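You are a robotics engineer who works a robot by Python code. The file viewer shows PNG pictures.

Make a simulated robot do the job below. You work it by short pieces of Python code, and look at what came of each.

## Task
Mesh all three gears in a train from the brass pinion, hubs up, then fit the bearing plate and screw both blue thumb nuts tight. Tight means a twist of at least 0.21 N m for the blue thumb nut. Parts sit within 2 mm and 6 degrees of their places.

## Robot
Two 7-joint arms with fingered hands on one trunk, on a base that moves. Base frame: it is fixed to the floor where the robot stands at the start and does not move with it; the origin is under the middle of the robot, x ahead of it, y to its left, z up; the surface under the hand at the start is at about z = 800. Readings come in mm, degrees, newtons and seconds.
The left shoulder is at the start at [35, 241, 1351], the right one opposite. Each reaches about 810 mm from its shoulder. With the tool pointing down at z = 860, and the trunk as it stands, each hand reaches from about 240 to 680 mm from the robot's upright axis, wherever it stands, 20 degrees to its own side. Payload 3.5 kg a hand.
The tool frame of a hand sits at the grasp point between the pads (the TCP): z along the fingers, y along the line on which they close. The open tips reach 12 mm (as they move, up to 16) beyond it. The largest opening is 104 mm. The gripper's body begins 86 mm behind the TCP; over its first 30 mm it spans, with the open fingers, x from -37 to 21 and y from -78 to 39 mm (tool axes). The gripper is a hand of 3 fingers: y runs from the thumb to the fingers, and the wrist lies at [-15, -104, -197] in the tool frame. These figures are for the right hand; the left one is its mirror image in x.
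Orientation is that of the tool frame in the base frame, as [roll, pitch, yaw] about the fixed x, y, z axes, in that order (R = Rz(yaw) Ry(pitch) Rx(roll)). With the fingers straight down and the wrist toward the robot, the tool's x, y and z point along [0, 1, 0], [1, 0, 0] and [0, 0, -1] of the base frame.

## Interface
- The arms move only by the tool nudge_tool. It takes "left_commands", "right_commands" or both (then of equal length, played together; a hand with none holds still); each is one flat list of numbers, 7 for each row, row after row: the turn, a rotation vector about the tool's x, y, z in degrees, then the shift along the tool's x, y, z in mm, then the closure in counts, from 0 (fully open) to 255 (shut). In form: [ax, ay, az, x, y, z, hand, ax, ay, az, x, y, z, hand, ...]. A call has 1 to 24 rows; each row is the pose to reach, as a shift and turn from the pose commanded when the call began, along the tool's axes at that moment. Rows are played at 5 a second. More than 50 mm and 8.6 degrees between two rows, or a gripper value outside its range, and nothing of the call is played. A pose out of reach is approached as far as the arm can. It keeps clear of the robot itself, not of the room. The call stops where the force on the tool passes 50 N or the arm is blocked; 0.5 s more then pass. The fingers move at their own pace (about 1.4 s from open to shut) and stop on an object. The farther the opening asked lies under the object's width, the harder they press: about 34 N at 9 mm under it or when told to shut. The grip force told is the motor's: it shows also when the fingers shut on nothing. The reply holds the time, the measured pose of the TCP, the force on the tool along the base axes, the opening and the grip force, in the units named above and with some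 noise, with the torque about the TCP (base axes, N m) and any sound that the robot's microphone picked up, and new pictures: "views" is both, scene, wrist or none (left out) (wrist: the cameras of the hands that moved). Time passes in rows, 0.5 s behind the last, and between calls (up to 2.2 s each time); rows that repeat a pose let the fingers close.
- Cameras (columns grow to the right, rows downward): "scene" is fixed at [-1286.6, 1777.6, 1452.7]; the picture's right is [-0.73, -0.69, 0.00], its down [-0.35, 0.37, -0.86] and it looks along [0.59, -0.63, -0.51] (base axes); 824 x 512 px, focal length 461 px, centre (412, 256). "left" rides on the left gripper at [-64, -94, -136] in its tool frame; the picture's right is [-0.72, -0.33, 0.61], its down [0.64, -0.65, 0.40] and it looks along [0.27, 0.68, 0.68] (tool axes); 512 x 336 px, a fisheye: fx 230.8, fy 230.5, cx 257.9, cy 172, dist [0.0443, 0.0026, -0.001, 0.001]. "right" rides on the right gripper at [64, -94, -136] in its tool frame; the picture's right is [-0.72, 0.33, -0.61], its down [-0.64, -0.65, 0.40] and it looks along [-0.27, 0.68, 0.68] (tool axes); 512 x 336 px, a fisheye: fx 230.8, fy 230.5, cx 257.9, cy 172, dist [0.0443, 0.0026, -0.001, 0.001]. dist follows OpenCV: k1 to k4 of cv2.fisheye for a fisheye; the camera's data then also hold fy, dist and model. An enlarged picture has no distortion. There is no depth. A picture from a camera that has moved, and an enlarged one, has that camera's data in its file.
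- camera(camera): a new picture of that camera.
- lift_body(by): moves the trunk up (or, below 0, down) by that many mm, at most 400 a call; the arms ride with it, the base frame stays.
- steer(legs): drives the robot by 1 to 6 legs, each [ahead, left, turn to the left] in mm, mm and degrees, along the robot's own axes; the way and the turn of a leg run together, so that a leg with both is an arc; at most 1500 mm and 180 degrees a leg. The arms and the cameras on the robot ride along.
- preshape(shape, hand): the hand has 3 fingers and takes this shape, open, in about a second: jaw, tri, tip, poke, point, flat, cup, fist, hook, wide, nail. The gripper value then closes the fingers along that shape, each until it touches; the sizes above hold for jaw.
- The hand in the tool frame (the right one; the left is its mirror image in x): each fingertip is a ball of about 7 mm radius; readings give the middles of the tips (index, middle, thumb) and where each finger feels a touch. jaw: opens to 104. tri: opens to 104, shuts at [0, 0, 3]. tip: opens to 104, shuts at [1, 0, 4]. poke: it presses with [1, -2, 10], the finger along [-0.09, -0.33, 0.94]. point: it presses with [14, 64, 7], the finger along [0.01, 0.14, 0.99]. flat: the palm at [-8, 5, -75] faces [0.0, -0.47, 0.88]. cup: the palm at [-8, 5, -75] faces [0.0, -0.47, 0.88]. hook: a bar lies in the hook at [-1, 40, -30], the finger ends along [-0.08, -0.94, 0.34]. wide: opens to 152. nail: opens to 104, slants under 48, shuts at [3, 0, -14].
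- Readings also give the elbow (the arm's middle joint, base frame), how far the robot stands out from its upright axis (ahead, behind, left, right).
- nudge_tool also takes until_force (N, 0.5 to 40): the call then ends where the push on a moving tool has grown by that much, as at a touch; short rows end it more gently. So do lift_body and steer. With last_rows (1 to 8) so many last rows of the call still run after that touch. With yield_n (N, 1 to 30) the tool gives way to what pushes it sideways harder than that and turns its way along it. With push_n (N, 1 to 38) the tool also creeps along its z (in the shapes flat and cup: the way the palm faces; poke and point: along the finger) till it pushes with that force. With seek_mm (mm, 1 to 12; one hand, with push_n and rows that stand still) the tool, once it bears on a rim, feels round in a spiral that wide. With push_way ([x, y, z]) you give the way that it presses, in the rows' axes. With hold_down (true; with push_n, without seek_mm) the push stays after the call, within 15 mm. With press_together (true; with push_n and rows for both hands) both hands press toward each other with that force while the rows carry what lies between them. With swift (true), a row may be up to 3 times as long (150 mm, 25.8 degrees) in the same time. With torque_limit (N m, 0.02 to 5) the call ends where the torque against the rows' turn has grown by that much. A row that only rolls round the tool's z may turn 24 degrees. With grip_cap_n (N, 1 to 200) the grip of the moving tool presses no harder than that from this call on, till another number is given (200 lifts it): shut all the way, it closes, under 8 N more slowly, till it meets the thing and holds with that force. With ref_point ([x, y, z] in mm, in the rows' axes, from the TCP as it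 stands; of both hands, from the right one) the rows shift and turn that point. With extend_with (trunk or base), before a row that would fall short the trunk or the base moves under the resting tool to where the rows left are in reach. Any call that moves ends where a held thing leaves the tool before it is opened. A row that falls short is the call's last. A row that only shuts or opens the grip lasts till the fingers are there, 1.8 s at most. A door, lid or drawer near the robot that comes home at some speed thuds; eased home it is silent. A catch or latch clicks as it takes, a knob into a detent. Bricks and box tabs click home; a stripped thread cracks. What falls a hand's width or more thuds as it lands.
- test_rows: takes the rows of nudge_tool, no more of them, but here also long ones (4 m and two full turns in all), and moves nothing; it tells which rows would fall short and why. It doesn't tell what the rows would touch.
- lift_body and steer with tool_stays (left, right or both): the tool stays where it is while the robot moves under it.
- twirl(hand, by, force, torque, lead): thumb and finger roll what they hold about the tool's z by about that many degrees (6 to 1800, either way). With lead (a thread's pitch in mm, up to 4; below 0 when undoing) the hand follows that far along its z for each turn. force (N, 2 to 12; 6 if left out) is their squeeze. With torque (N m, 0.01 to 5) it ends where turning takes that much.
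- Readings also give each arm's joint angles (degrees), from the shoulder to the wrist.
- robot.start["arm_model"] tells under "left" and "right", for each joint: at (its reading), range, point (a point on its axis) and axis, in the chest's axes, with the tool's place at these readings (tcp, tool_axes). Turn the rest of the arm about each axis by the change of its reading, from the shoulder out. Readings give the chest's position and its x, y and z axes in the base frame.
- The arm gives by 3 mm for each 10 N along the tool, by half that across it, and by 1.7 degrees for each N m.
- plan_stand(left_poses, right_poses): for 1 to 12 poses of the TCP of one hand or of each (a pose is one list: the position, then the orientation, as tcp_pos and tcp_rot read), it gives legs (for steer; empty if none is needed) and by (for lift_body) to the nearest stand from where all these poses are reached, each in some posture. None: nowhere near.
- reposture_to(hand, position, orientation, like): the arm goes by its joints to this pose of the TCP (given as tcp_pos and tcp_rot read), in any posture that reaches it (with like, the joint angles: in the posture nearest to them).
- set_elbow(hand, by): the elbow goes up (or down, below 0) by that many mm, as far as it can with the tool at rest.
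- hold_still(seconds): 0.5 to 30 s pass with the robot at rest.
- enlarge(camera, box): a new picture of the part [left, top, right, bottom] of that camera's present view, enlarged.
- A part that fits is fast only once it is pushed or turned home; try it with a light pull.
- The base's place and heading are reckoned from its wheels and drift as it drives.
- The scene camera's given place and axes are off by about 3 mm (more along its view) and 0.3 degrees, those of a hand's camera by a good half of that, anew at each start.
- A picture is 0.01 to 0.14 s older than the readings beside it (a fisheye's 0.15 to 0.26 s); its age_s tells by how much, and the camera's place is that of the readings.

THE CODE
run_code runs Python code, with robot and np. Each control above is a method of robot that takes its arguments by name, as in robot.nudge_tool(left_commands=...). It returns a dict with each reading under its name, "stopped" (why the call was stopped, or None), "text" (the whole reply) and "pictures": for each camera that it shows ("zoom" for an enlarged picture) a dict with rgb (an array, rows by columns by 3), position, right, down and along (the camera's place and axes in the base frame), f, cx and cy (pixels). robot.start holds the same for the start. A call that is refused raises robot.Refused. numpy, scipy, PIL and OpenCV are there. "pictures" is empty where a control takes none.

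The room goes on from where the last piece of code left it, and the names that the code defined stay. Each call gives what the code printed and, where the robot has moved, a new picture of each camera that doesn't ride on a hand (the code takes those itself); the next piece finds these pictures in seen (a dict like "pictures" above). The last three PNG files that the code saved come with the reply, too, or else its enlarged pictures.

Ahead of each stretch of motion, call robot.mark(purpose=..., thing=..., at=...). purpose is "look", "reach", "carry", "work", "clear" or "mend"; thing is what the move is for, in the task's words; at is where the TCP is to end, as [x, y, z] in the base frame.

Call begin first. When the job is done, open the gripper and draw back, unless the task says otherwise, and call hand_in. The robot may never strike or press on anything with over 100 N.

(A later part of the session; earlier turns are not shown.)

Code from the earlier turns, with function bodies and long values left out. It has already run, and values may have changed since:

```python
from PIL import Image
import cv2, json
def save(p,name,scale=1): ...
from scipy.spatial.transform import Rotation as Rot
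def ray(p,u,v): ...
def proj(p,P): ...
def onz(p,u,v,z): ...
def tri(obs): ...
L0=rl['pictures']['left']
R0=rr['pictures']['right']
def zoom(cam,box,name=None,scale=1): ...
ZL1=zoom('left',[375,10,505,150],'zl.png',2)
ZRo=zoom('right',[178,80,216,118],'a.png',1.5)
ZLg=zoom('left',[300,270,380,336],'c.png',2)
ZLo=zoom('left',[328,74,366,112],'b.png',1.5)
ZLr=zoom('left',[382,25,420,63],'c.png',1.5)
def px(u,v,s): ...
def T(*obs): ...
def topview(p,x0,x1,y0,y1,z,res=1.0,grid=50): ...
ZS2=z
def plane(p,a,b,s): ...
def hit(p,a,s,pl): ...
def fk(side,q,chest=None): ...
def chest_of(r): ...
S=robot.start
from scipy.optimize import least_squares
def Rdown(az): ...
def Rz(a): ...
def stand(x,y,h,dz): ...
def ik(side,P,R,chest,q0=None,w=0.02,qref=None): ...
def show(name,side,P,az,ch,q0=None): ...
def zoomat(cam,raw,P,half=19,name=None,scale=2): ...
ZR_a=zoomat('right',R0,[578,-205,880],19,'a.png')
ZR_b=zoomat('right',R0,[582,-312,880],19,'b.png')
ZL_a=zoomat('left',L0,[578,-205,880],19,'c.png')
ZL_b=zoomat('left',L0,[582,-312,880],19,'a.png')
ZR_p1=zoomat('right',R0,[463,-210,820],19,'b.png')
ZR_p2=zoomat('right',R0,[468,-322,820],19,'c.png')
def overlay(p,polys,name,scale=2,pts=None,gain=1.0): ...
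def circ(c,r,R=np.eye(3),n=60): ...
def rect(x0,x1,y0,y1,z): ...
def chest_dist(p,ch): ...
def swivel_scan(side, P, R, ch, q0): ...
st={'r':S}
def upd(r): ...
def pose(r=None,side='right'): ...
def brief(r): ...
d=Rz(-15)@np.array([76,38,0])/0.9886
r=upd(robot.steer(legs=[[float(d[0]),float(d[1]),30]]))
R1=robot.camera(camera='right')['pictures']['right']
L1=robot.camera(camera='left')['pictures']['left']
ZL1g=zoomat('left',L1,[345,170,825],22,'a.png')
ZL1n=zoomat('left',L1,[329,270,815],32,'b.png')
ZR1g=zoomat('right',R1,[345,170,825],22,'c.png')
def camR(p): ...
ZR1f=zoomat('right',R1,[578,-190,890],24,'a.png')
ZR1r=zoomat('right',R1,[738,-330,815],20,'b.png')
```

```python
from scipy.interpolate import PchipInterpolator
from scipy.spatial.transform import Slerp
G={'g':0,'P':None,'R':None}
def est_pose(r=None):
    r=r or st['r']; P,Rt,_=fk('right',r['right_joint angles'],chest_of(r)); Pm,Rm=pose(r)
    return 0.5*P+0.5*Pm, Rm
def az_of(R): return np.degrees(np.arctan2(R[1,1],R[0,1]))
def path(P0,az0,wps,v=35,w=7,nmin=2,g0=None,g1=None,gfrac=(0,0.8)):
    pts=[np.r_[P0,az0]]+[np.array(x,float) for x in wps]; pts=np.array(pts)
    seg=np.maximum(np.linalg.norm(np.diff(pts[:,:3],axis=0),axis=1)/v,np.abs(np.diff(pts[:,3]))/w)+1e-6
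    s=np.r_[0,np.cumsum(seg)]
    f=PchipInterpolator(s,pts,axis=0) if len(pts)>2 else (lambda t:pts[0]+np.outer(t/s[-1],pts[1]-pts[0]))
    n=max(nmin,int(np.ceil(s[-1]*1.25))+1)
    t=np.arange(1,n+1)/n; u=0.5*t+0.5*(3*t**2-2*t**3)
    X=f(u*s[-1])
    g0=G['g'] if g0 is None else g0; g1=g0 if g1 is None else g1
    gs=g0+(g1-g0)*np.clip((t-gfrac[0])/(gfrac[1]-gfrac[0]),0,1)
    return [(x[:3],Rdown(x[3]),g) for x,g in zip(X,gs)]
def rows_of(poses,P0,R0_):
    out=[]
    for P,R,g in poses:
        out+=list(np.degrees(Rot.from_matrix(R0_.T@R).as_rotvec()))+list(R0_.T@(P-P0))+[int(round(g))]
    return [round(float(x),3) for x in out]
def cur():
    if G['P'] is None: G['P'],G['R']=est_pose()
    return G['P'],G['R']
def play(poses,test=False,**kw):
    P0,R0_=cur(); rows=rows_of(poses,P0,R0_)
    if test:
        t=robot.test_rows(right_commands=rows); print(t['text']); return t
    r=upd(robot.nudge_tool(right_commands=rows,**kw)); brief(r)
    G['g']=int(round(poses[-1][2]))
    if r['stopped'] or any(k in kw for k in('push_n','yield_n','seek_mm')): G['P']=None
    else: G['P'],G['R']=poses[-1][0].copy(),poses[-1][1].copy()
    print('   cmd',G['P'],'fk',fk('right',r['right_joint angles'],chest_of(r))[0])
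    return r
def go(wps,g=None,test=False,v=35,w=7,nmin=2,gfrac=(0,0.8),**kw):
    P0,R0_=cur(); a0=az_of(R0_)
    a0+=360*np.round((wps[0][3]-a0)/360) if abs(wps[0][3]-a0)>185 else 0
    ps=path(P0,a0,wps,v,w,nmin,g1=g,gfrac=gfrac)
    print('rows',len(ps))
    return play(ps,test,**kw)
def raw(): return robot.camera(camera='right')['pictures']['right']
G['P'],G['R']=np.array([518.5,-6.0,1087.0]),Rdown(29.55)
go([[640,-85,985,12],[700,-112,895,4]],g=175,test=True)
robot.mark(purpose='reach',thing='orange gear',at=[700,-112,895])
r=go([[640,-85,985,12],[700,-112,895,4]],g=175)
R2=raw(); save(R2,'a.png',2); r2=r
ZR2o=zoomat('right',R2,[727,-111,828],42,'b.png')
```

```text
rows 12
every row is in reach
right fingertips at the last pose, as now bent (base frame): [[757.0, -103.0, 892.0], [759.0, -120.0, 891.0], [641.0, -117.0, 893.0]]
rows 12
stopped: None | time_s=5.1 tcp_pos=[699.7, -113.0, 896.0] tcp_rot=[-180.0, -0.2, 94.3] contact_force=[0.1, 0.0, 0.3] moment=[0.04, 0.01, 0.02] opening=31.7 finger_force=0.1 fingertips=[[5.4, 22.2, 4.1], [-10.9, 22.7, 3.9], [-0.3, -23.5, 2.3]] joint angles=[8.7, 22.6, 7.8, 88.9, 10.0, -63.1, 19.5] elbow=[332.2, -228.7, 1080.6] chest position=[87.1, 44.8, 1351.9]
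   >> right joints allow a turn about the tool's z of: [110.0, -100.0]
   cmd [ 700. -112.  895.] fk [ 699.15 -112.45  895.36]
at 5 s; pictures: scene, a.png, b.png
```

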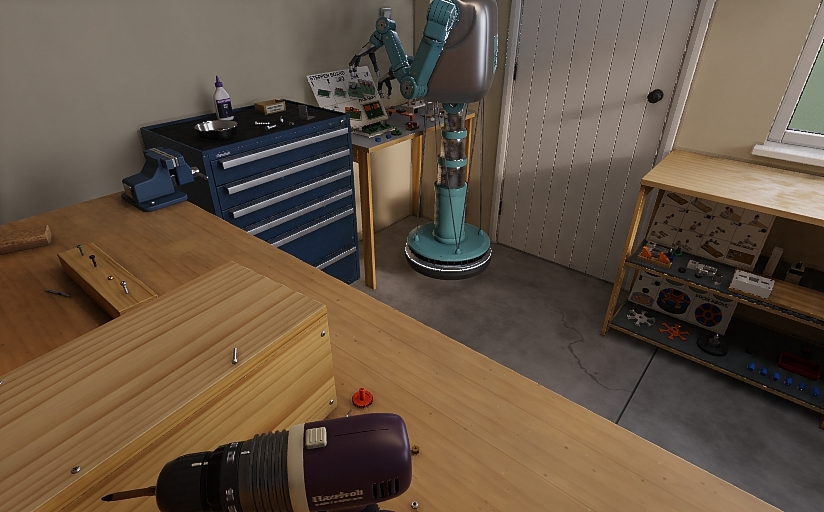

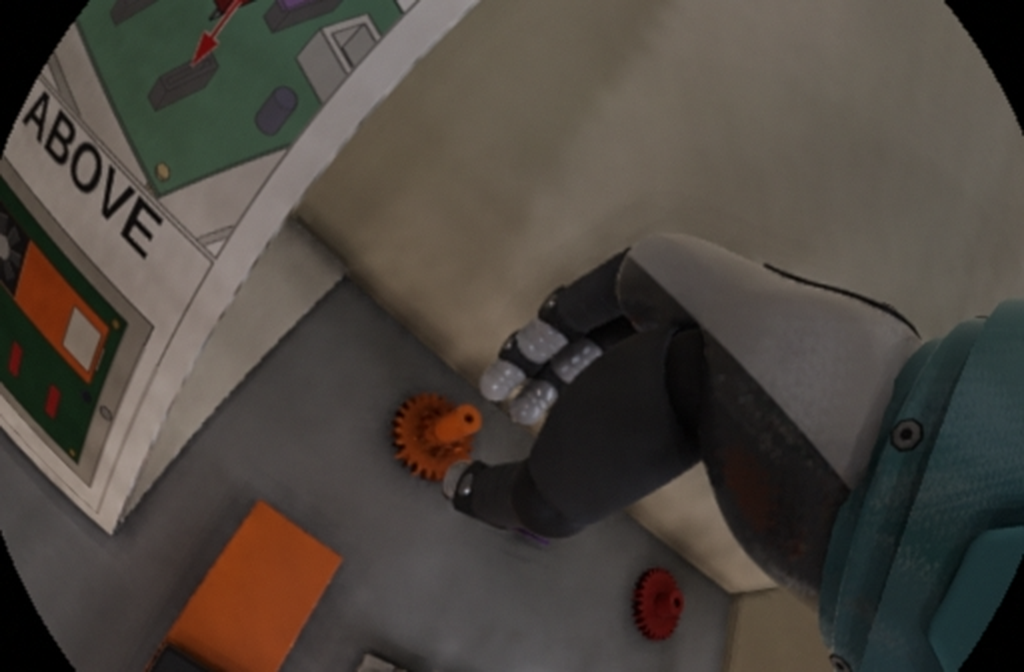

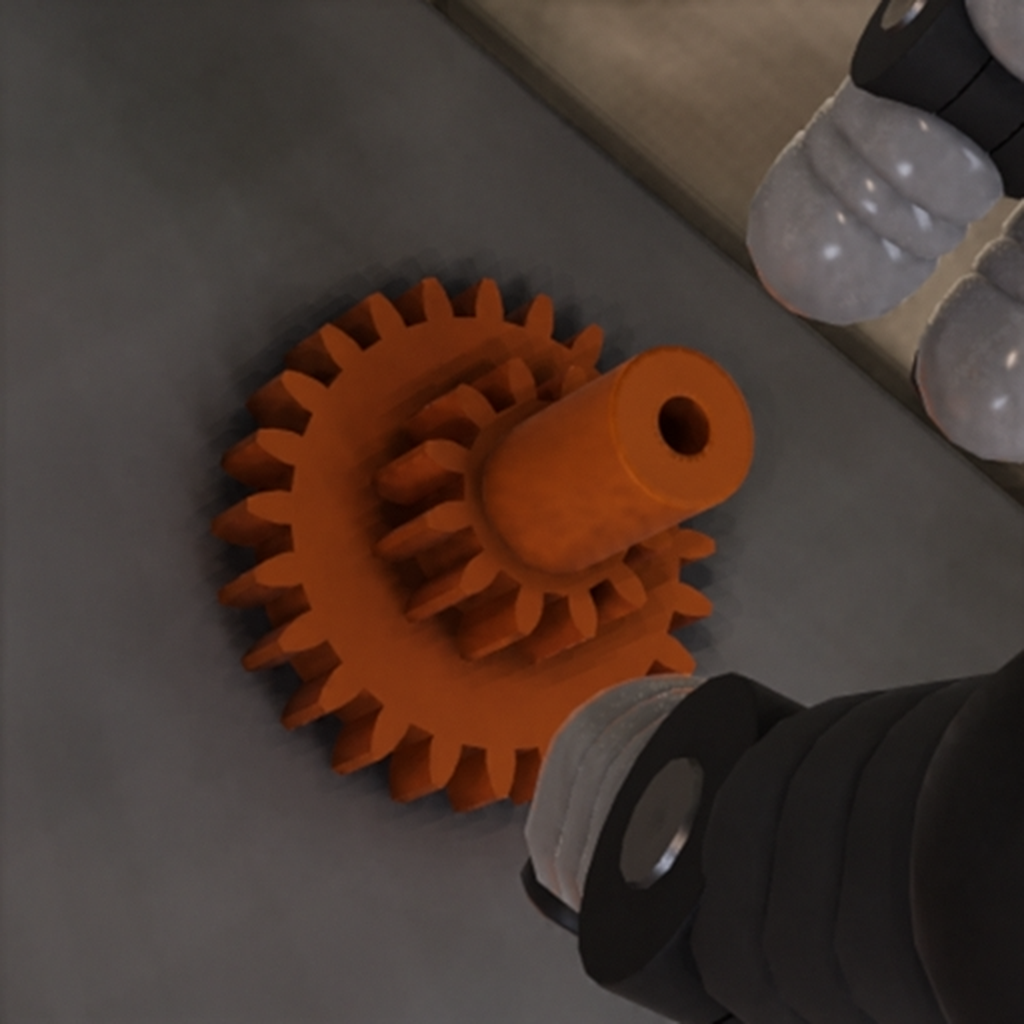

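```python
ZR2r=zoomat('right',R2,[738,-330,815],22,'a.png')
ZR2w=zoom('right',[330,270,400,330],'b.png',1.5)
u,v=proj(seen['scene'],[700,-112,950]); ZS3=zoom('scene',[u-24,v-20,u+24,v+20])
P,Rt=cur()
overlay(ZS3,[[P+Rt@np.array([0,y,z]) for z in (10,-130)] for y in (0,30,45,60)],'c.png',1.5,gain=1.5)
print(T((ZRo,457,300,1.5),(ZLo,291,289,1.5),(ZR2o,684,425,2)), onz(ZR2o,*px(684,425,2),847))
print('table edge',onz(ZR2o,*px(430,10,2),805),onz(ZR2o,*px(1020,510,2),805),'wall foot',onz(ZR2o,*px(455,5,2),805))
```

```text
(array([ 727.16, -111.78,  848.28]), [1.22, 1.28, 1.65]) [ 728.96 -113.84  847.  ]
table edge [775.79 -77.67 805.  ] [ 781.07 -167.54  805.  ] wall foot [778.62 -79.37 805.  ]
at 5 s; pictures: a.png, b.png, c.png
```

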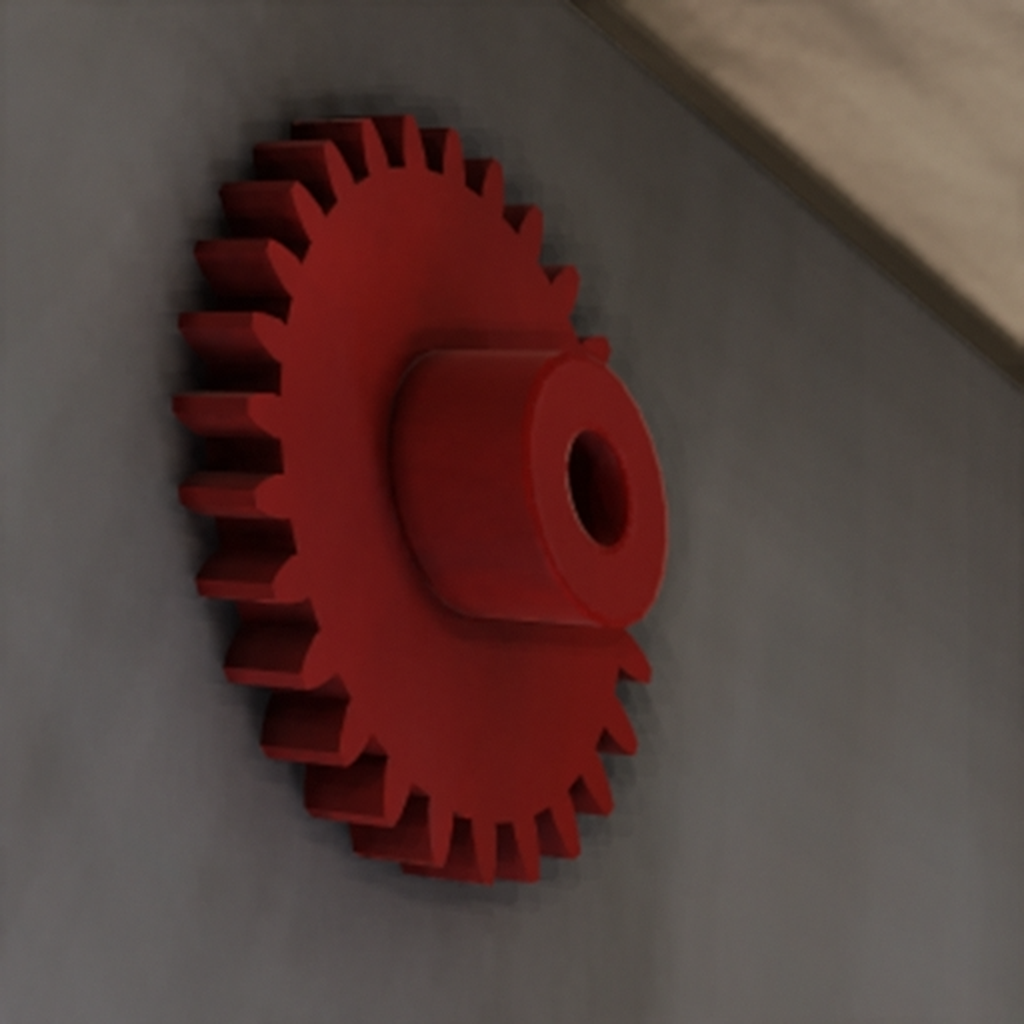

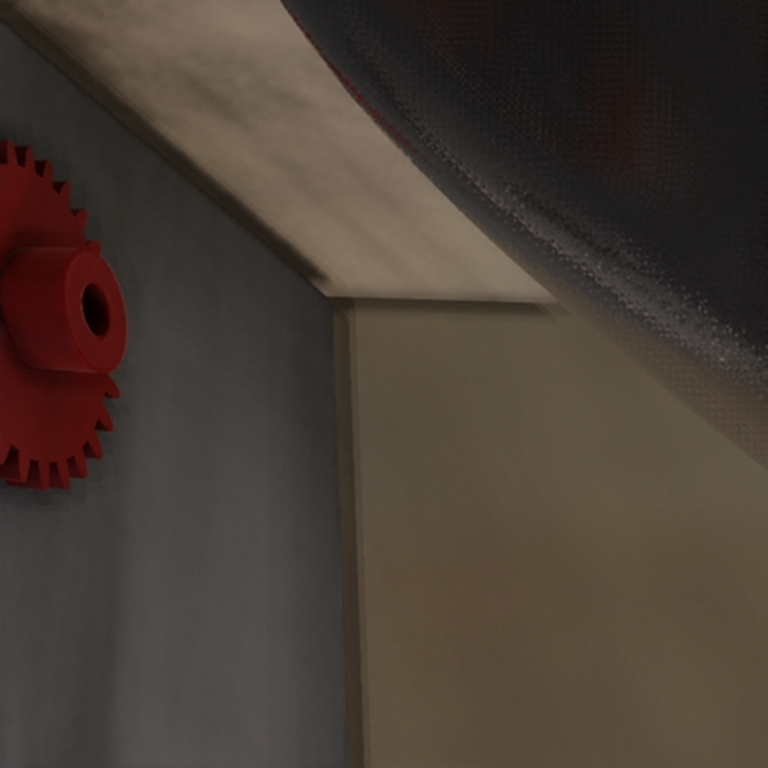

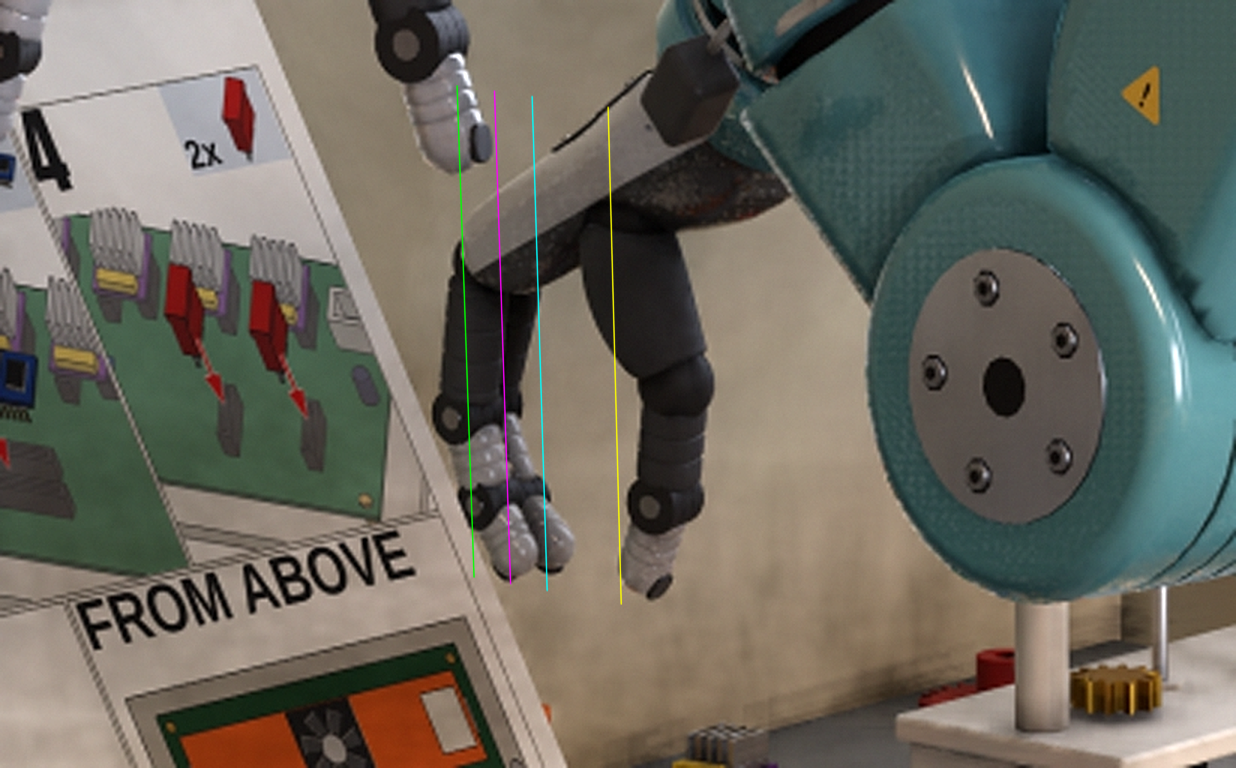

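```python
for a in [(552,305),(508,351),(500,381)]:
    o,d=ray(R2,*px(*a,2)); ol=Rt.T@(o-P); dl=Rt.T@d; print([ (ol+dl*(x-ol[0])/dl[0]).round(1) for x in (6,14)])
VIEWS={}; OBS=[]
def addview(name,p,cam='right',pre=False): VIEWS[name]=dict(p=p,cam=cam,pre=pre)
def ob(view,z,scale,**pts):
    for k,(u,v) in pts.items():
        o,d=ray(z,*px(u,v,scale)); M=np.stack([z['right'],z['down'],z['along']],1); dc=np.linalg.solve(M,d); dc/=np.linalg.norm(dc)
        sig=1.5/(z['f']*scale)*max(dc[2],0.4)**1.5
        OBS.append((view,k,dc,max(sig,0.0004)))
addview('R0',R0,pre=True); addview('L0',L0,'left',True); addview('R1',R1); addview('L1',L1,'left'); addview('R2',R2)
ob('R0',ZR_a,2,studA=(438,184),postA=(368,272),pin=(434,607),s1=(860,576),c1=(665,757)); ob('R0',ZR_b,2,s2=(364,276),c2=(198,406),s3=(627,420),c3=(498,511),postB=(850,644),red=(742,73))
ob('L0',ZL_a,2,studA=(198,514),postA=(219,637),pin=(509,657),s1=(677,113),c1=(680,458)); ob('L0',ZL_b,2,s2=(243,660),c2=(225,877),s3=(430,429),c3=(407,604),postB=(716,203))
ob('R0',ZRo,1.5,orange=(457,300)); ob('L0',ZLo,1.5,orange=(291,289)); ob('L0',ZLr,1.5,red=(329,341)); ob('L0',ZLg,2,green=(478,386),nut1=(214,733))
ob('R0',ZR_p1,2,hA=(275,321),h1=(613,552),h2=(946,686)); ob('R0',ZR_p2,2,h3=(306,404),hB=(774,635))
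ob('L0',ZL1,2,hA=(480,967),h1=(542,921),h2=(585,871),h3=(672,834),hB=(767,744))
ob('L1',ZL1g,2,green=(635,440)); ob('L1',ZL1n,2,nut1=(765,476)); ob('R1',ZR1g,2,green=(586,571),nut1=(169,144))
ob('R1',ZR1f,2,studA=(582,792),postA=(461,771)); ob('R1',ZR1r,2,red=(565,739))
ob('R2',ZR2o,2,orange=(684,425)); ob('R2',ZR2r,2,red=(598,487))
CONS=[('studA','postA'),('s1','c1'),('s2','c2'),('s3','c3'),('studB','postB')]
LEVEL=[('s1','s2'),('s2','s3'),('postA','postB'),('studA','studB'),('hA','h1'),('hA','h2'),('hA','h3'),('hA','hB')]
LM={}; SOL={}
def campose(name,x,idx):
    V=VIEWS[name]; p=V['p']; Rc=camR(p); c=np.array(p['position'],float)
    m=x[idx['m'+V['cam']]]; e=x[idx['v'+name]]
    c=c+Rc@m[:3]+e[:3]; Rc=Rot.from_rotvec(np.radians(e[3:])).as_matrix()@Rc@Rot.from_rotvec(np.radians(m[3:])).as_matrix()
    if V['pre']:
        od=x[idx['odo']]; Q=Rz(od[2]); c=Q@c+np.array([od[0],od[1],0]); Rc=Q@Rc
    return c,Rc
def BA(verbose=True):
    names=sorted({o[1] for o in OBS}); idx={}; n=0; x0=[]; sg=[]
    def add(k,init,s):
        nonlocal n; idx[k]=slice(n,n+len(init)); n+=len(init); x0.extend(SOL.get(k,init)); sg.extend(s)
    add('mright',[0]*6,[1.3]*3+[0.15]*3); add('mleft',[0]*6,[1.3]*3+[0.15]*3); add('odo',[0]*3,[3,3,0.3])
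    for v in VIEWS: add('v'+v,[0]*6,[0.6]*3+[0.07]*3)
    npri=n
    for k in names:
        init=LM.get(k)
        if init is None:
            A=np.eye(3)*1e-6; b=A@np.array([560,-200,860.])
            for v,kk,dc,s in OBS:
                if kk==k: d=camR(VIEWS[v]['p'])@dc; M=np.eye(3)-np.outer(d,d); A+=M; b+=M@VIEWS[v]['p']['position']
            init=np.linalg.solve(A,b)
        add('p'+k,list(init),[])
    x0=np.array(x0,float); sg=np.array(sg)
    def f(x,det=False):
        cp={v:campose(v,x,idx) for v in VIEWS}; res=[]
        for v,k,dc,s in OBS:
            c,Rc=cp[v]; D=Rc.T@(x[idx['p'+k]]-c); L=np.linalg.norm(D); e=D/L-dc
            res.append(e*L if det else e/s)
        if det: return res
        ex=[]
        for a,b in CONS:
            if a in names and b in names: ex+=list((x[idx['p'+a]]-x[idx['p'+b]])[:2]/0.1)
        for a,b in LEVEL:
            if a in names and b in names: ex.append((x[idx['p'+a]]-x[idx['p'+b]])[2]/0.15)
        return np.r_[np.concatenate(res),x[:npri]/sg,ex,(x[npri:]-x0[npri:])/300]
    s=least_squares(f,x0,loss='soft_l1',f_scale=2.0,x_scale='jac',max_nfev=40); x=s.x
    for k in idx: SOL[k]=x[idx[k]].copy()
    for k in names: LM[k]=x[idx['p'+k]].copy()
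    for v in VIEWS: VIEWS[v]['pose']=campose(v,x,idx)
    if verbose:
        for k in idx:
            if k[0]!='v' or k[1:] in list(VIEWS)[-3:]: print(k,SOL[k])
        print('worst',sorted([(round(float(np.linalg.norm(e)),2),o[0],o[1]) for e,o in zip(f(x,True),OBS)],reverse=True)[:6])
def fixed(z,view):
    c,Rc=VIEWS[view]['pose']; q=dict(z); q.update(position=c,right=Rc[:,0],down=Rc[:,1],along=Rc[:,2]); return q
BA()
for a,b in [('pin','s1'),('s1','s2'),('s2','s3'),('postA','postB'),('hA','hB')]: print(a,b,np.linalg.norm((LM[a]-LM[b])[:2]))
```

```text
[array([ 6. , 71.1, -6.5]), array([ 14. ,  47.9, -24.7])]
[array([ 6. , 52.5, 17.6]), array([14. , 31.9, -3.9])]
[array([ 6. , 27.8,  9.2]), array([ 14. ,  10.6, -11.2])]
mright [ 0.71  0.32  1.11 -0.08  0.1   0.04]
mleft [-0.02  1.04 -1.28  0.    0.03 -0.03]
odo [-0.96 -0.91 -0.18]
vR1 [ 0.48 -0.19  0.33 -0.05 -0.07  0.  ]
vL1 [-0.05 -0.05  0.04 -0.    0.01  0.  ]
vR2 [-0.38  0.29 -0.36  0.03  0.03 -0.01]
pc1 [ 586.64 -243.6   852.14]
pc2 [ 574.41 -279.61  862.22]
pc3 [ 584.79 -317.43  872.3 ]
pgreen [347.17 153.68 831.91]
ph1 [ 462.36 -224.22  820.5 ]
ph2 [ 472.68 -261.99  820.51]
ph3 [ 460.49 -298.16  820.5 ]
phA [ 461.07 -182.5   820.5 ]
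phB [ 471.46 -361.87  820.5 ]
pnut1 [325.67 230.65 815.65]
porange [ 732.23 -116.25  841.96]
ppin [ 573.54 -210.07  861.19]
ppostA [ 576.12 -179.95  894.87]
ppostB [ 586.36 -359.67  894.86]
pred [ 739.54 -336.77  822.19]
ps1 [ 586.61 -243.6   899.82]
ps2 [ 574.41 -279.59  899.84]
ps3 [ 584.82 -317.38  899.88]
pstudA [ 576.14 -179.93  912.97]
worst [(0.43, 'L0', 'hA'), (0.42, 'L0', 'h1'), (0.41, 'L0', 'h2'), (0.35, 'L0', 'hB'), (0.29, 'R0', 's3'), (0.23, 'L0', 'h3')]
pin s1 35.992552960565895
s1 s2 38.00181501240547
s2 s3 39.1958469124395
postA postB 180.01316409232922
hA hB 179.67607686712802
at 5 s; pictures: none, as the robot has not moved
```

```python
P,Rt=cur(); print(Rt.T@(R2['position']-P), Rt.T@(VIEWS['R2']['pose'][0]-P))
tgt=LM['orange']+Rdown(4)@np.array([2.0,-0.3,0]); tgt[2]=837.5; print(tgt)
robot.mark(purpose='reach',thing='orange gear',at=tgt.round(1).tolist())
r=go([[tgt[0]-3,tgt[1],866,4],[tgt[0],tgt[1],853,4],[tgt[0],tgt[1],tgt[2],4]],g=184,v=16,gfrac=(0,0.4),until_force=6)
R3=raw(); r3=r
ZR3=zoomat('right',R3,LM['orange']-[0,0,15],55,'a.png')
```

```text
[  63.42  -95.51 -136.8 ] [  62.72  -95.08 -135.98]
[ 731.79 -114.27  837.5 ]
rows 7
stopped: None | time_s=8.4 tcp_pos=[731.8, -115.0, 837.1] tcp_rot=[-179.9, -0.1, 93.8] contact_force=[0.7, 0.6, -0.5] moment=[-0.02, 0.0, 0.0] opening=30.4 finger_force=0.0 fingertips=[[6.5, 20.5, 4.4], [-10.6, 21.8, 4.3], [-0.1, -22.8, 3.4]] joint angles=[16.3, 21.6, 5.5, 67.5, 9.5, -49.0, 16.9] elbow=[358.9, -204.6, 1088.8] chest position=[87.2, 44.9, 1351.9]
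   >> right joints allow a turn about the tool's z of: [80.0, -60.0]
   cmd [ 731.79 -114.27  837.5 ] fk [ 730.55 -115.45  836.88]
at 8 s; pictures: scene, a.png
```

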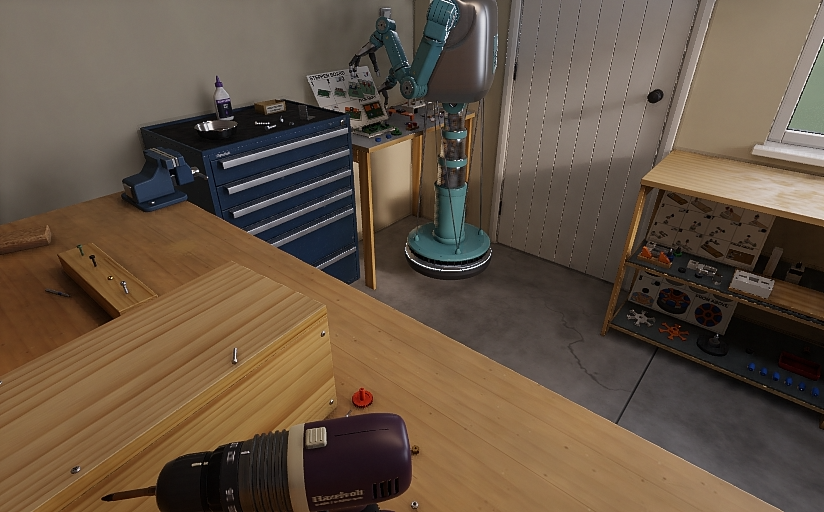

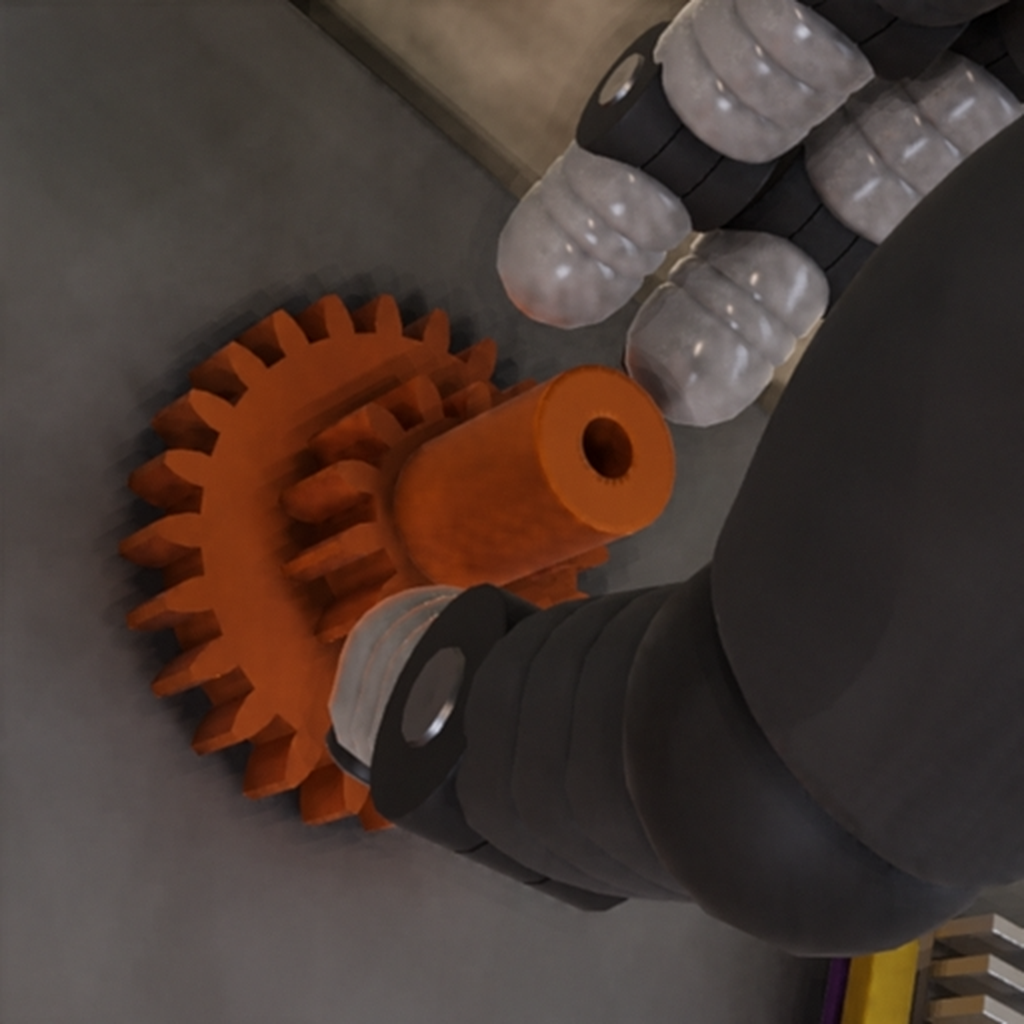

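```python
addview('R3',R3); ob('R3',ZR3,2,orange=(607,448))
print(onz(ZR3,*px(607,448,2),842))
def hold(g,n=1,**kw):
    P0,R0_=cur(); return play([(P0,R0_,g)]*n,**kw)
robot.mark(purpose='reach',thing='orange gear',at=tgt.round(1).tolist())
r=hold(255,grip_cap_n=16)
R4=raw(); r4=r
ZR4=zoomat('right',R4,LM['orange']-[0,0,15],55,'a.png')
def rectify(z,c,half,res=0.07,gain=1.3):
    im=topview(z,c[0]-half,c[0]+half,c[1]-half,c[1]+half,c[2],res,grid=0)
    return np.clip(im*gain,0,255).astype(np.uint8)
im=rectify(fixed(ZR2o,'R2'),[LM['orange'][0],LM['orange'][1],808],32)
c=im.shape[0]//2
for rr_ in (21.5,24,26): cv2.circle(im,(c,c),int(rr_/0.07),(0,255,255),1)
Image.fromarray(im).save('b.png')
```

```text
[ 730.23 -115.32  842.  ]
stopped: None | time_s=9.9 tcp_pos=[731.7, -115.0, 837.0] tcp_rot=[-179.9, -0.1, 93.8] contact_force=[-0.4, 0.3, -0.4] moment=[0.0, -0.01, -0.04] opening=7.2 finger_force=10.4 fingertips=[[6.0, 4.6, 3.0], [-10.9, 9.4, 3.7], [1.0, -10.7, 2.5]] joint angles=[16.3, 21.6, 5.6, 67.6, 9.5, -49.0, 16.9] elbow=[358.9, -204.6, 1088.8] chest position=[87.2, 44.8, 1351.9]
   >> left_mean force: [0.04, -0.12, 0.06]
   >> right_mean force: [-0.06, -0.15, 0.1]
   >> right_touch: [[1.4, 1.8, 3.3], [-9.5, 5.4, 4.5], [-2.6, -6.2, 1.9]]
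   >> right joints allow a turn about the tool's z of: [80.0, -60.0]
   cmd [ 731.79 -114.27  837.5 ] fk [ 731.14 -115.66  837.72]
at 10 s; pictures: scene, a.png, b.png
```

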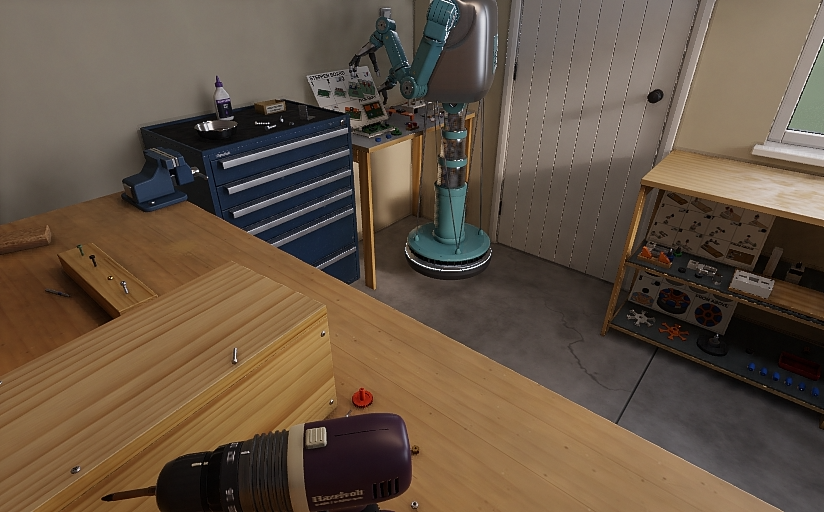

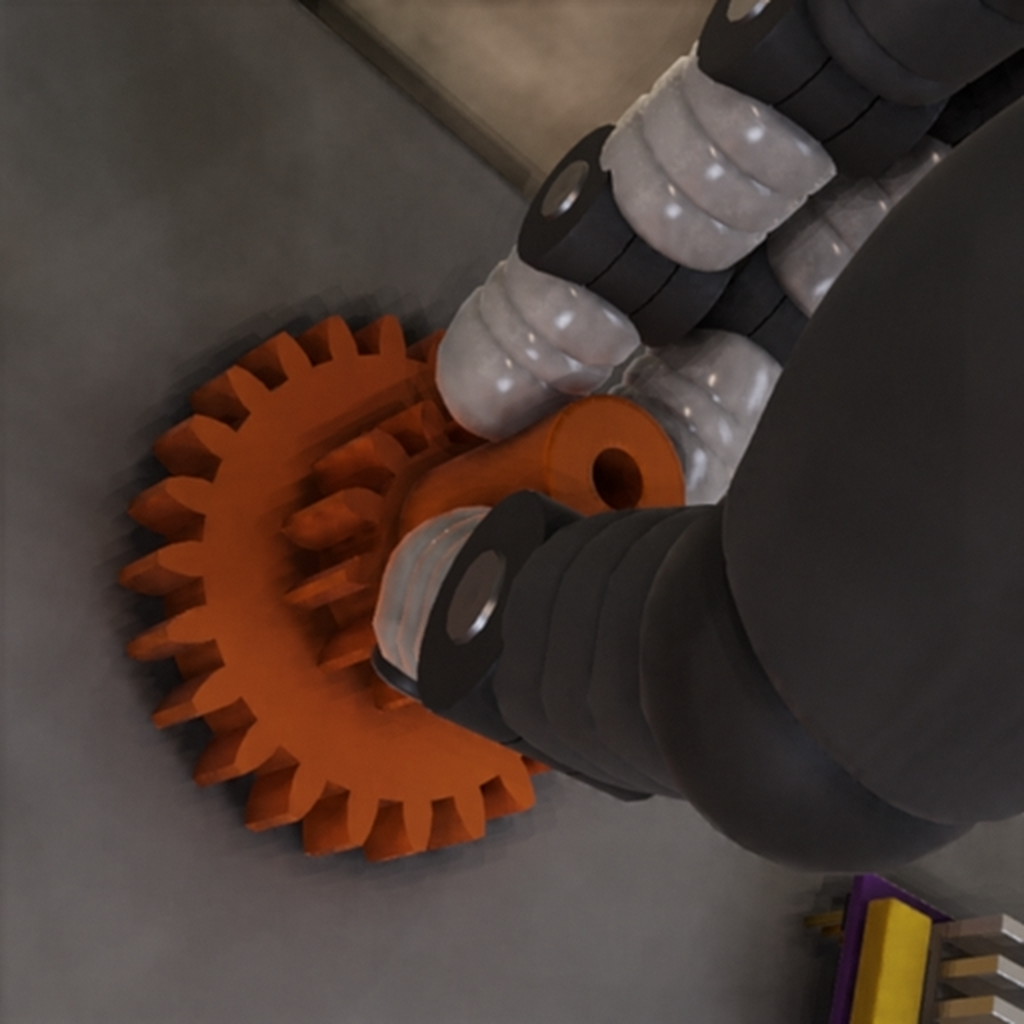

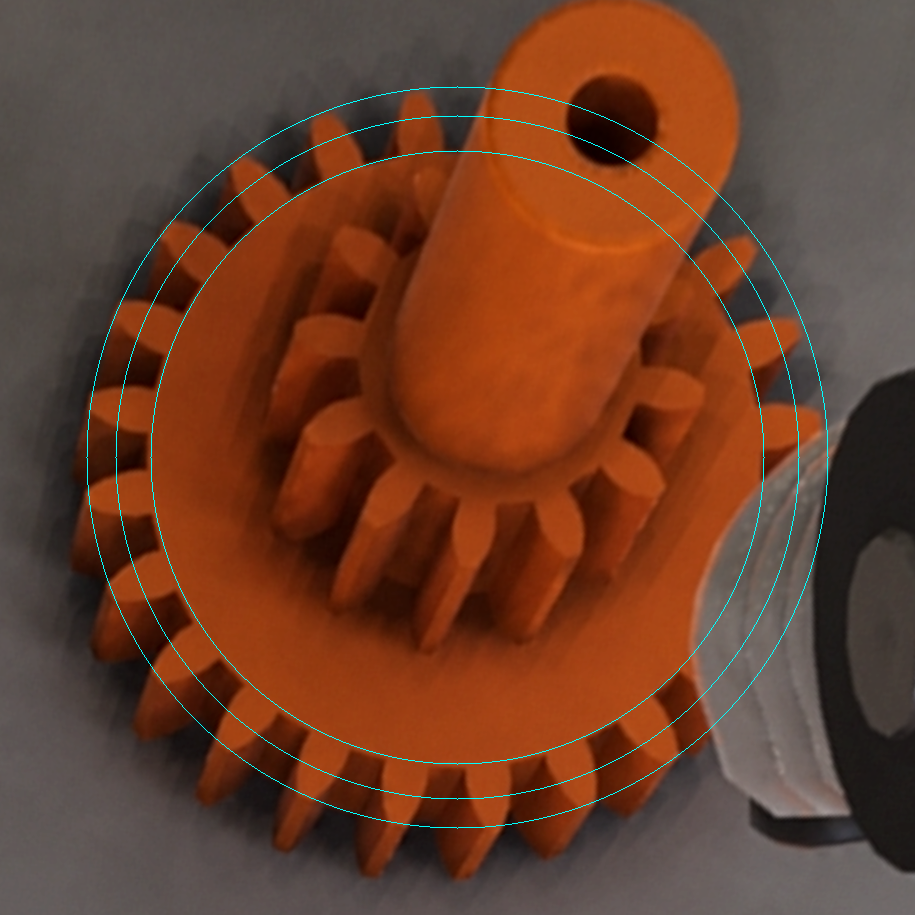

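```python
from scipy.ndimage import map_coordinates, gaussian_filter
def gear_outline(N,ph=0,b=0.44,n=5):
    rp=N; rb=rp*np.cos(np.radians(20)); ra=rp+2; rf=rp-2.5
    inv=lambda a:np.tan(a)-a
    def ha(r): return np.pi/(2*N)-b/(2*rp)+inv(np.radians(20))-inv(np.arccos(np.minimum(1,rb/r)))
    rs=np.linspace(rf,ra,n+2); h=ha(rs); pts=[]
    for k in range(N):
        a=np.radians(ph)+2*np.pi*k/N
        pts+=[(r*np.cos(a-x),r*np.sin(a-x)) for r,x in zip(rs,h)]+[(r*np.cos(a+x),r*np.sin(a+x)) for r,x in zip(rs[::-1],h[::-1])]
    return np.array(pts)
def circle2(r,n=48,c=(0,0)): t=np.arange(n)*2*np.pi/n; return np.stack([c[0]+r*np.cos(t),c[1]+r*np.sin(t)],1)
def resample(poly,step):
    P=[];Tn=[]
    for a,b in zip(poly,np.roll(poly,-1,0)):
        L=np.linalg.norm(b-a); n=max(1,int(round(L/step)))
        for i in range(n): P.append(a+(b-a)*(i+.5)/n); Tn.append((b-a)/L)
    return np.array(P),np.array(Tn)
class Model:
    def __init__(s,prisms,holes=(),step=0.8):
        s.prisms=prisms; P=[];Tn=[]; s.masks=[]
        for poly,z0,z1,bottom in prisms:
            p,t=resample(poly,step)
            for z in ([z1,z0] if bottom else [z1]):
                P.append(np.c_[p,np.full(len(p),z)]); Tn.append(np.c_[t,np.zeros(len(p))])
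            lo=poly.min(0)-1; m=np.zeros(tuple(((poly.max(0)+1-lo)/0.1).astype(int)[::-1]+1),np.uint8)
            cv2.fillPoly(m,[np.round((poly-lo)/0.1).astype(np.int32)],1); m=cv2.erode(m,np.ones((3,3),np.uint8)); s.masks.append((lo,m,z0,z1))
        for poly,z in holes:
            p,t=resample(poly[::-1],step*0.4); P.append(np.c_[p,np.full(len(p),z)]); Tn.append(np.c_[t,np.zeros(len(p))])
        s.P=np.concatenate(P); s.T=np.concatenate(Tn)
    def visible(s,cam):
        d=cam-s.P; d/=d[:,2:3]; vis=np.ones(len(s.P),bool)
        for lo,m,z0,z1 in s.masks:
            for z in np.arange(z0+0.3,z1,0.4):
                k=s.P[:,2]<z-0.1; q=(s.P+d*(z-s.P[:,2:3]))[:,:2]; ij=np.round((q-lo)/0.1).astype(int)
                ok=k&(ij[:,0]>=0)&(ij[:,1]>=0)&(ij[:,0]<m.shape[1])&(ij[:,1]<m.shape[0])
                idx=np.where(ok)[0]; vis[idx[m[ij[idx,1],ij[idx,0]]>0]]=False
        return vis
def huemask(rgb,kind):
    f=gaussian_filter(rgb.astype(float),(1,1,0))+4; r,g,b=f[...,0],f[...,1],f[...,2]
    m={'orange':(r>1.7*g)&(r>2.5*b),'red':(r>2.0*g)&(r>2.0*b),'green':(g>1.4*r)&(g>1.4*b),'brass':(r>2*b)&(g>1.6*b)&(r<1.75*g),'blue':(b>1.5*r)&(b>1.25*g),'any':r>0}[kind]
    return m
def setpose(x,t0,R0_): return t0+x[:3],Rot.from_rotvec(np.radians(x[3:])).as_matrix()@R0_
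def fitmodel(zs,M,t0,R0_,kind,sig=(3,3,3,3,3,5),ranges=(6,4,3,2,2,1.5),name=None,excl=None,scale=2):
    zs=zs if isinstance(zs,list) else [zs]; x=np.zeros(6); sig=np.array(sig,float)
    ims=[gaussian_filter(np.sqrt(z['rgb'].astype(float)+10),(0.7,0.7,0)) for z in zs]
    mks=[cv2.dilate(huemask(z['rgb'],kind).astype(np.uint8),np.ones((3,3),np.uint8)) for z in zs]
    if excl is not None:
        for mk,ex in zip(mks,excl):
            for poly in ex: cv2.fillPoly(mk,[(np.array(poly)/2).astype(np.int32)],0)
    for rg in ranges:
        t,R=setpose(x,t0,R0_); data=[]
        for z,im,mk in zip(zs,ims,mks):
            vis=M.visible(R.T@(np.array(z['position'])-t)); P=M.P[vis]; Tn=M.T[vis]
            uv=proj(z,P@R.T+t); tv=proj(z,(P+0.05*Tn)@R.T+t)-uv; nv=np.stack([-tv[:,1],tv[:,0]],1); nv/=np.linalg.norm(nv,axis=1)[:,None]
            H,W=mk.shape; ok=(uv>rg+2).all(1)&(uv[:,0]<W-rg-3)&(uv[:,1]<H-rg-3); P,uv,nv=P[ok],uv[ok],nv[ok]
            ok=mk[uv[:,1].round().astype(int),uv[:,0].round().astype(int)]>0; P,uv,nv=P[ok],uv[ok],nv[ok]
            ss=np.arange(-rg-.5,rg+.51,0.25); q=uv[:,None]+nv[:,None]*ss[None,:,None]
            pr=np.stack([map_coordinates(im[...,c],[q[...,1],q[...,0]],order=3,prefilter=False) for c in range(3)],-1)
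            g=np.linalg.norm(pr[:,4:]-pr[:,:-4],axis=-1); sm=ss[2:-2]
            j=(g*np.exp(-0.5*(sm/(rg*1.2))**2)).argmax(1); gm=g[np.arange(len(j)),j]
            ok=(gm>0.12)&(j>0)&(j<len(sm)-1)
            data.append((z,P[ok],(uv+nv*sm[j][:,None])[ok],nv[ok],np.minimum(gm[ok],0.5)/0.5))
        def f(x):
            t,R=setpose(x,t0,R0_)
            return np.r_[np.concatenate([((proj(z,P@R.T+t)-e)*n).sum(1)*w for z,P,e,n,w in data]),x/sig*1.5]
        s=least_squares(f,x,loss='soft_l1',f_scale=0.5); x=s.x
    t,R=setpose(x,t0,R0_); res=s.fun[:-6]
    info=dict(n=len(res),med=float(np.median(np.abs(res))),score=float(np.sum(np.exp(-2*res**2)*np.concatenate([d[4] for d in data]))))
    if name:
        outs=[]
        for z,P,e,n,w in data:
            im=np.clip(np.array(Image.fromarray(z['rgb']).resize((z['rgb'].shape[1]*scale,z['rgb'].shape[0]*scale),Image.LANCZOS))*1.3,0,255).astype(np.uint8)
            for u,v in (proj(z,P@R.T+t)+0.5)*scale-0.5: cv2.circle(im,(int(round(u)),int(round(v))),1,(0,255,255),-1)
            outs.append(im)
        Image.fromarray(np.concatenate(outs,1)).save(name)
    return t,R,info
def tilt(R): return np.degrees(np.array([np.arctan2(R[0,2],R[2,2]),np.arctan2(R[1,2],R[2,2])]))   # lean of the axis toward +x,+y
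def yaw(R): return np.degrees(np.arctan2(R[1,0],R[0,0]))
def gearmodel(N,h,rh,rhole,pin=None):
    pr=[(gear_outline(N),0,8,True)]
    if pin is not None: pr.append((gear_outline(12,pin),8,18,False))
    pr.append((circle2(rh),8,h,False)); return Model(pr,[(circle2(rhole),h)])
# phase of wheel and pinion from the rectified picture
z=fixed(ZR2o,'R2'); t0=np.r_[LM['orange'][:2],800]
Mw=Model([(gear_outline(24),0,8,True)])
best=max([fitmodel(z,Mw,t0,Rz(a),'orange',sig=(.5,.5,.5,.1,.1,3),ranges=(3,2)) for a in range(0,15,3)],key=lambda b:b[2]['score']); print(best[0],yaw(best[1]),best[2])
for h in (17,18,19,20):
    Mp=Model([(gear_outline(12),8,h,False)])
    b2=max([fitmodel(z,Mp,best[0],Rz(a),'orange',sig=(.02,.02,.02,.01,.01,3),ranges=(3,2)) for a in range(0,30,4)],key=lambda b:b[2]['score']); print(h,b2[0],yaw(b2[1]),b2[2])
```

```text
[ 731.78 -115.91  800.51] 6.040062977939183 {'n': 394, 'med': 0.12753785863871214, 'score': 344.15018124869425}
17 [ 731.78 -115.9   800.51] 27.780058577899002 {'n': 125, 'med': 0.4091485912200969, 'score': 49.058044719039174}
18 [ 732.2  -116.2   800.52] 20.576183161702726 {'n': 137, 'med': 0.32757005970933584, 'score': 88.46967564837976}
19 [ 731.78 -115.92  800.51] 21.081572386441266 {'n': 162, 'med': 0.14631245528998849, 'score': 125.57219163947548}
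20 [ 731.24 -115.77  800.49] 20.72352620444465 {'n': 155, 'med': 0.21399587579620313, 'score': 114.75510304443009}
at 10 s; pictures: none, as the robot has not moved
```

```python
def gearmodel(N,h,rh,rhole,pin=None):
    pr=[(gear_outline(N),0,8,True)]
    if pin is not None: pr.append((gear_outline(12,pin),8,19,False))
    pr.append((circle2(rh),8,h,False)); return Model(pr,[(circle2(rhole),h)])
for h,rh,ro in [(42,7,2.5),(42,7,2.6),(41.5,7,2.5),(42.5,7,2.5),(42,6.8,2.4)]:
    Mo=gearmodel(24,h,rh,ro,0)
    t,R,i=fitmodel(z,Mo,best[0],Rz(21.05),'orange'); print(h,rh,ro,t,tilt(R),yaw(R),i)
Mo=gearmodel(24,42,7,2.5,0)
BA(False)
t3,Ro3,i=fitmodel(fixed(ZR3,'R3'),Mo,np.r_[LM['orange'][:2],800.3],Rz(21.05),'orange',name='a.png'); print(t3,tilt(Ro3),yaw(Ro3),i)
t4,Ro4,i=fitmodel(fixed(ZR4,'R3'),Mo,t3+[-2,-1,0],Ro3,'orange',name='b.png',ranges=(10,8,6,4,3,2,2,1.5)); print(t4,tilt(Ro4),yaw(Ro4),i)
```

```text
42 7 2.5 [ 731.42 -115.71  801.07] [ 0.12 -0.27] 21.092242244624167 {'n': 605, 'med': 0.014649246631660489, 'score': 499.42784387652546}
42 7 2.6 [ 731.46 -115.73  801.01] [ 0.09 -0.28] 21.10056067042465 {'n': 605, 'med': 0.012392911801400718, 'score': 518.090997622727}
41.5 7 2.5 [ 731.35 -115.67  801.14] [ 0.22 -0.4 ] 21.111920313438322 {'n': 583, 'med': 0.21141590596919418, 'score': 485.9093494374207}
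42.5 7 2.5 [ 731.73 -115.87  800.62] [-0.13 -0.1 ] 21.078018941684924 {'n': 607, 'med': 0.014302888792286356, 'score': 509.82608123971977}
42 6.8 2.4 [ 731.57 -115.8   800.84] [ 0.03 -0.11] 21.06078814355147 {'n': 591, 'med': 0.05455913411179511, 'score': 495.78180241535983}
[ 731.42 -116.1   799.91] [ 0.2  -0.14] 21.058544834090714 {'n': 485, 'med': 0.22578992916619567, 'score': 380.7537709514205}
[ 728.74 -117.27  801.33] [ 0.04 -0.6 ] 21.273986605788554 {'n': 456, 'med': 0.22347187728332735, 'score': 368.52797245851485}
at 10 s; pictures: a.png, b.png
```

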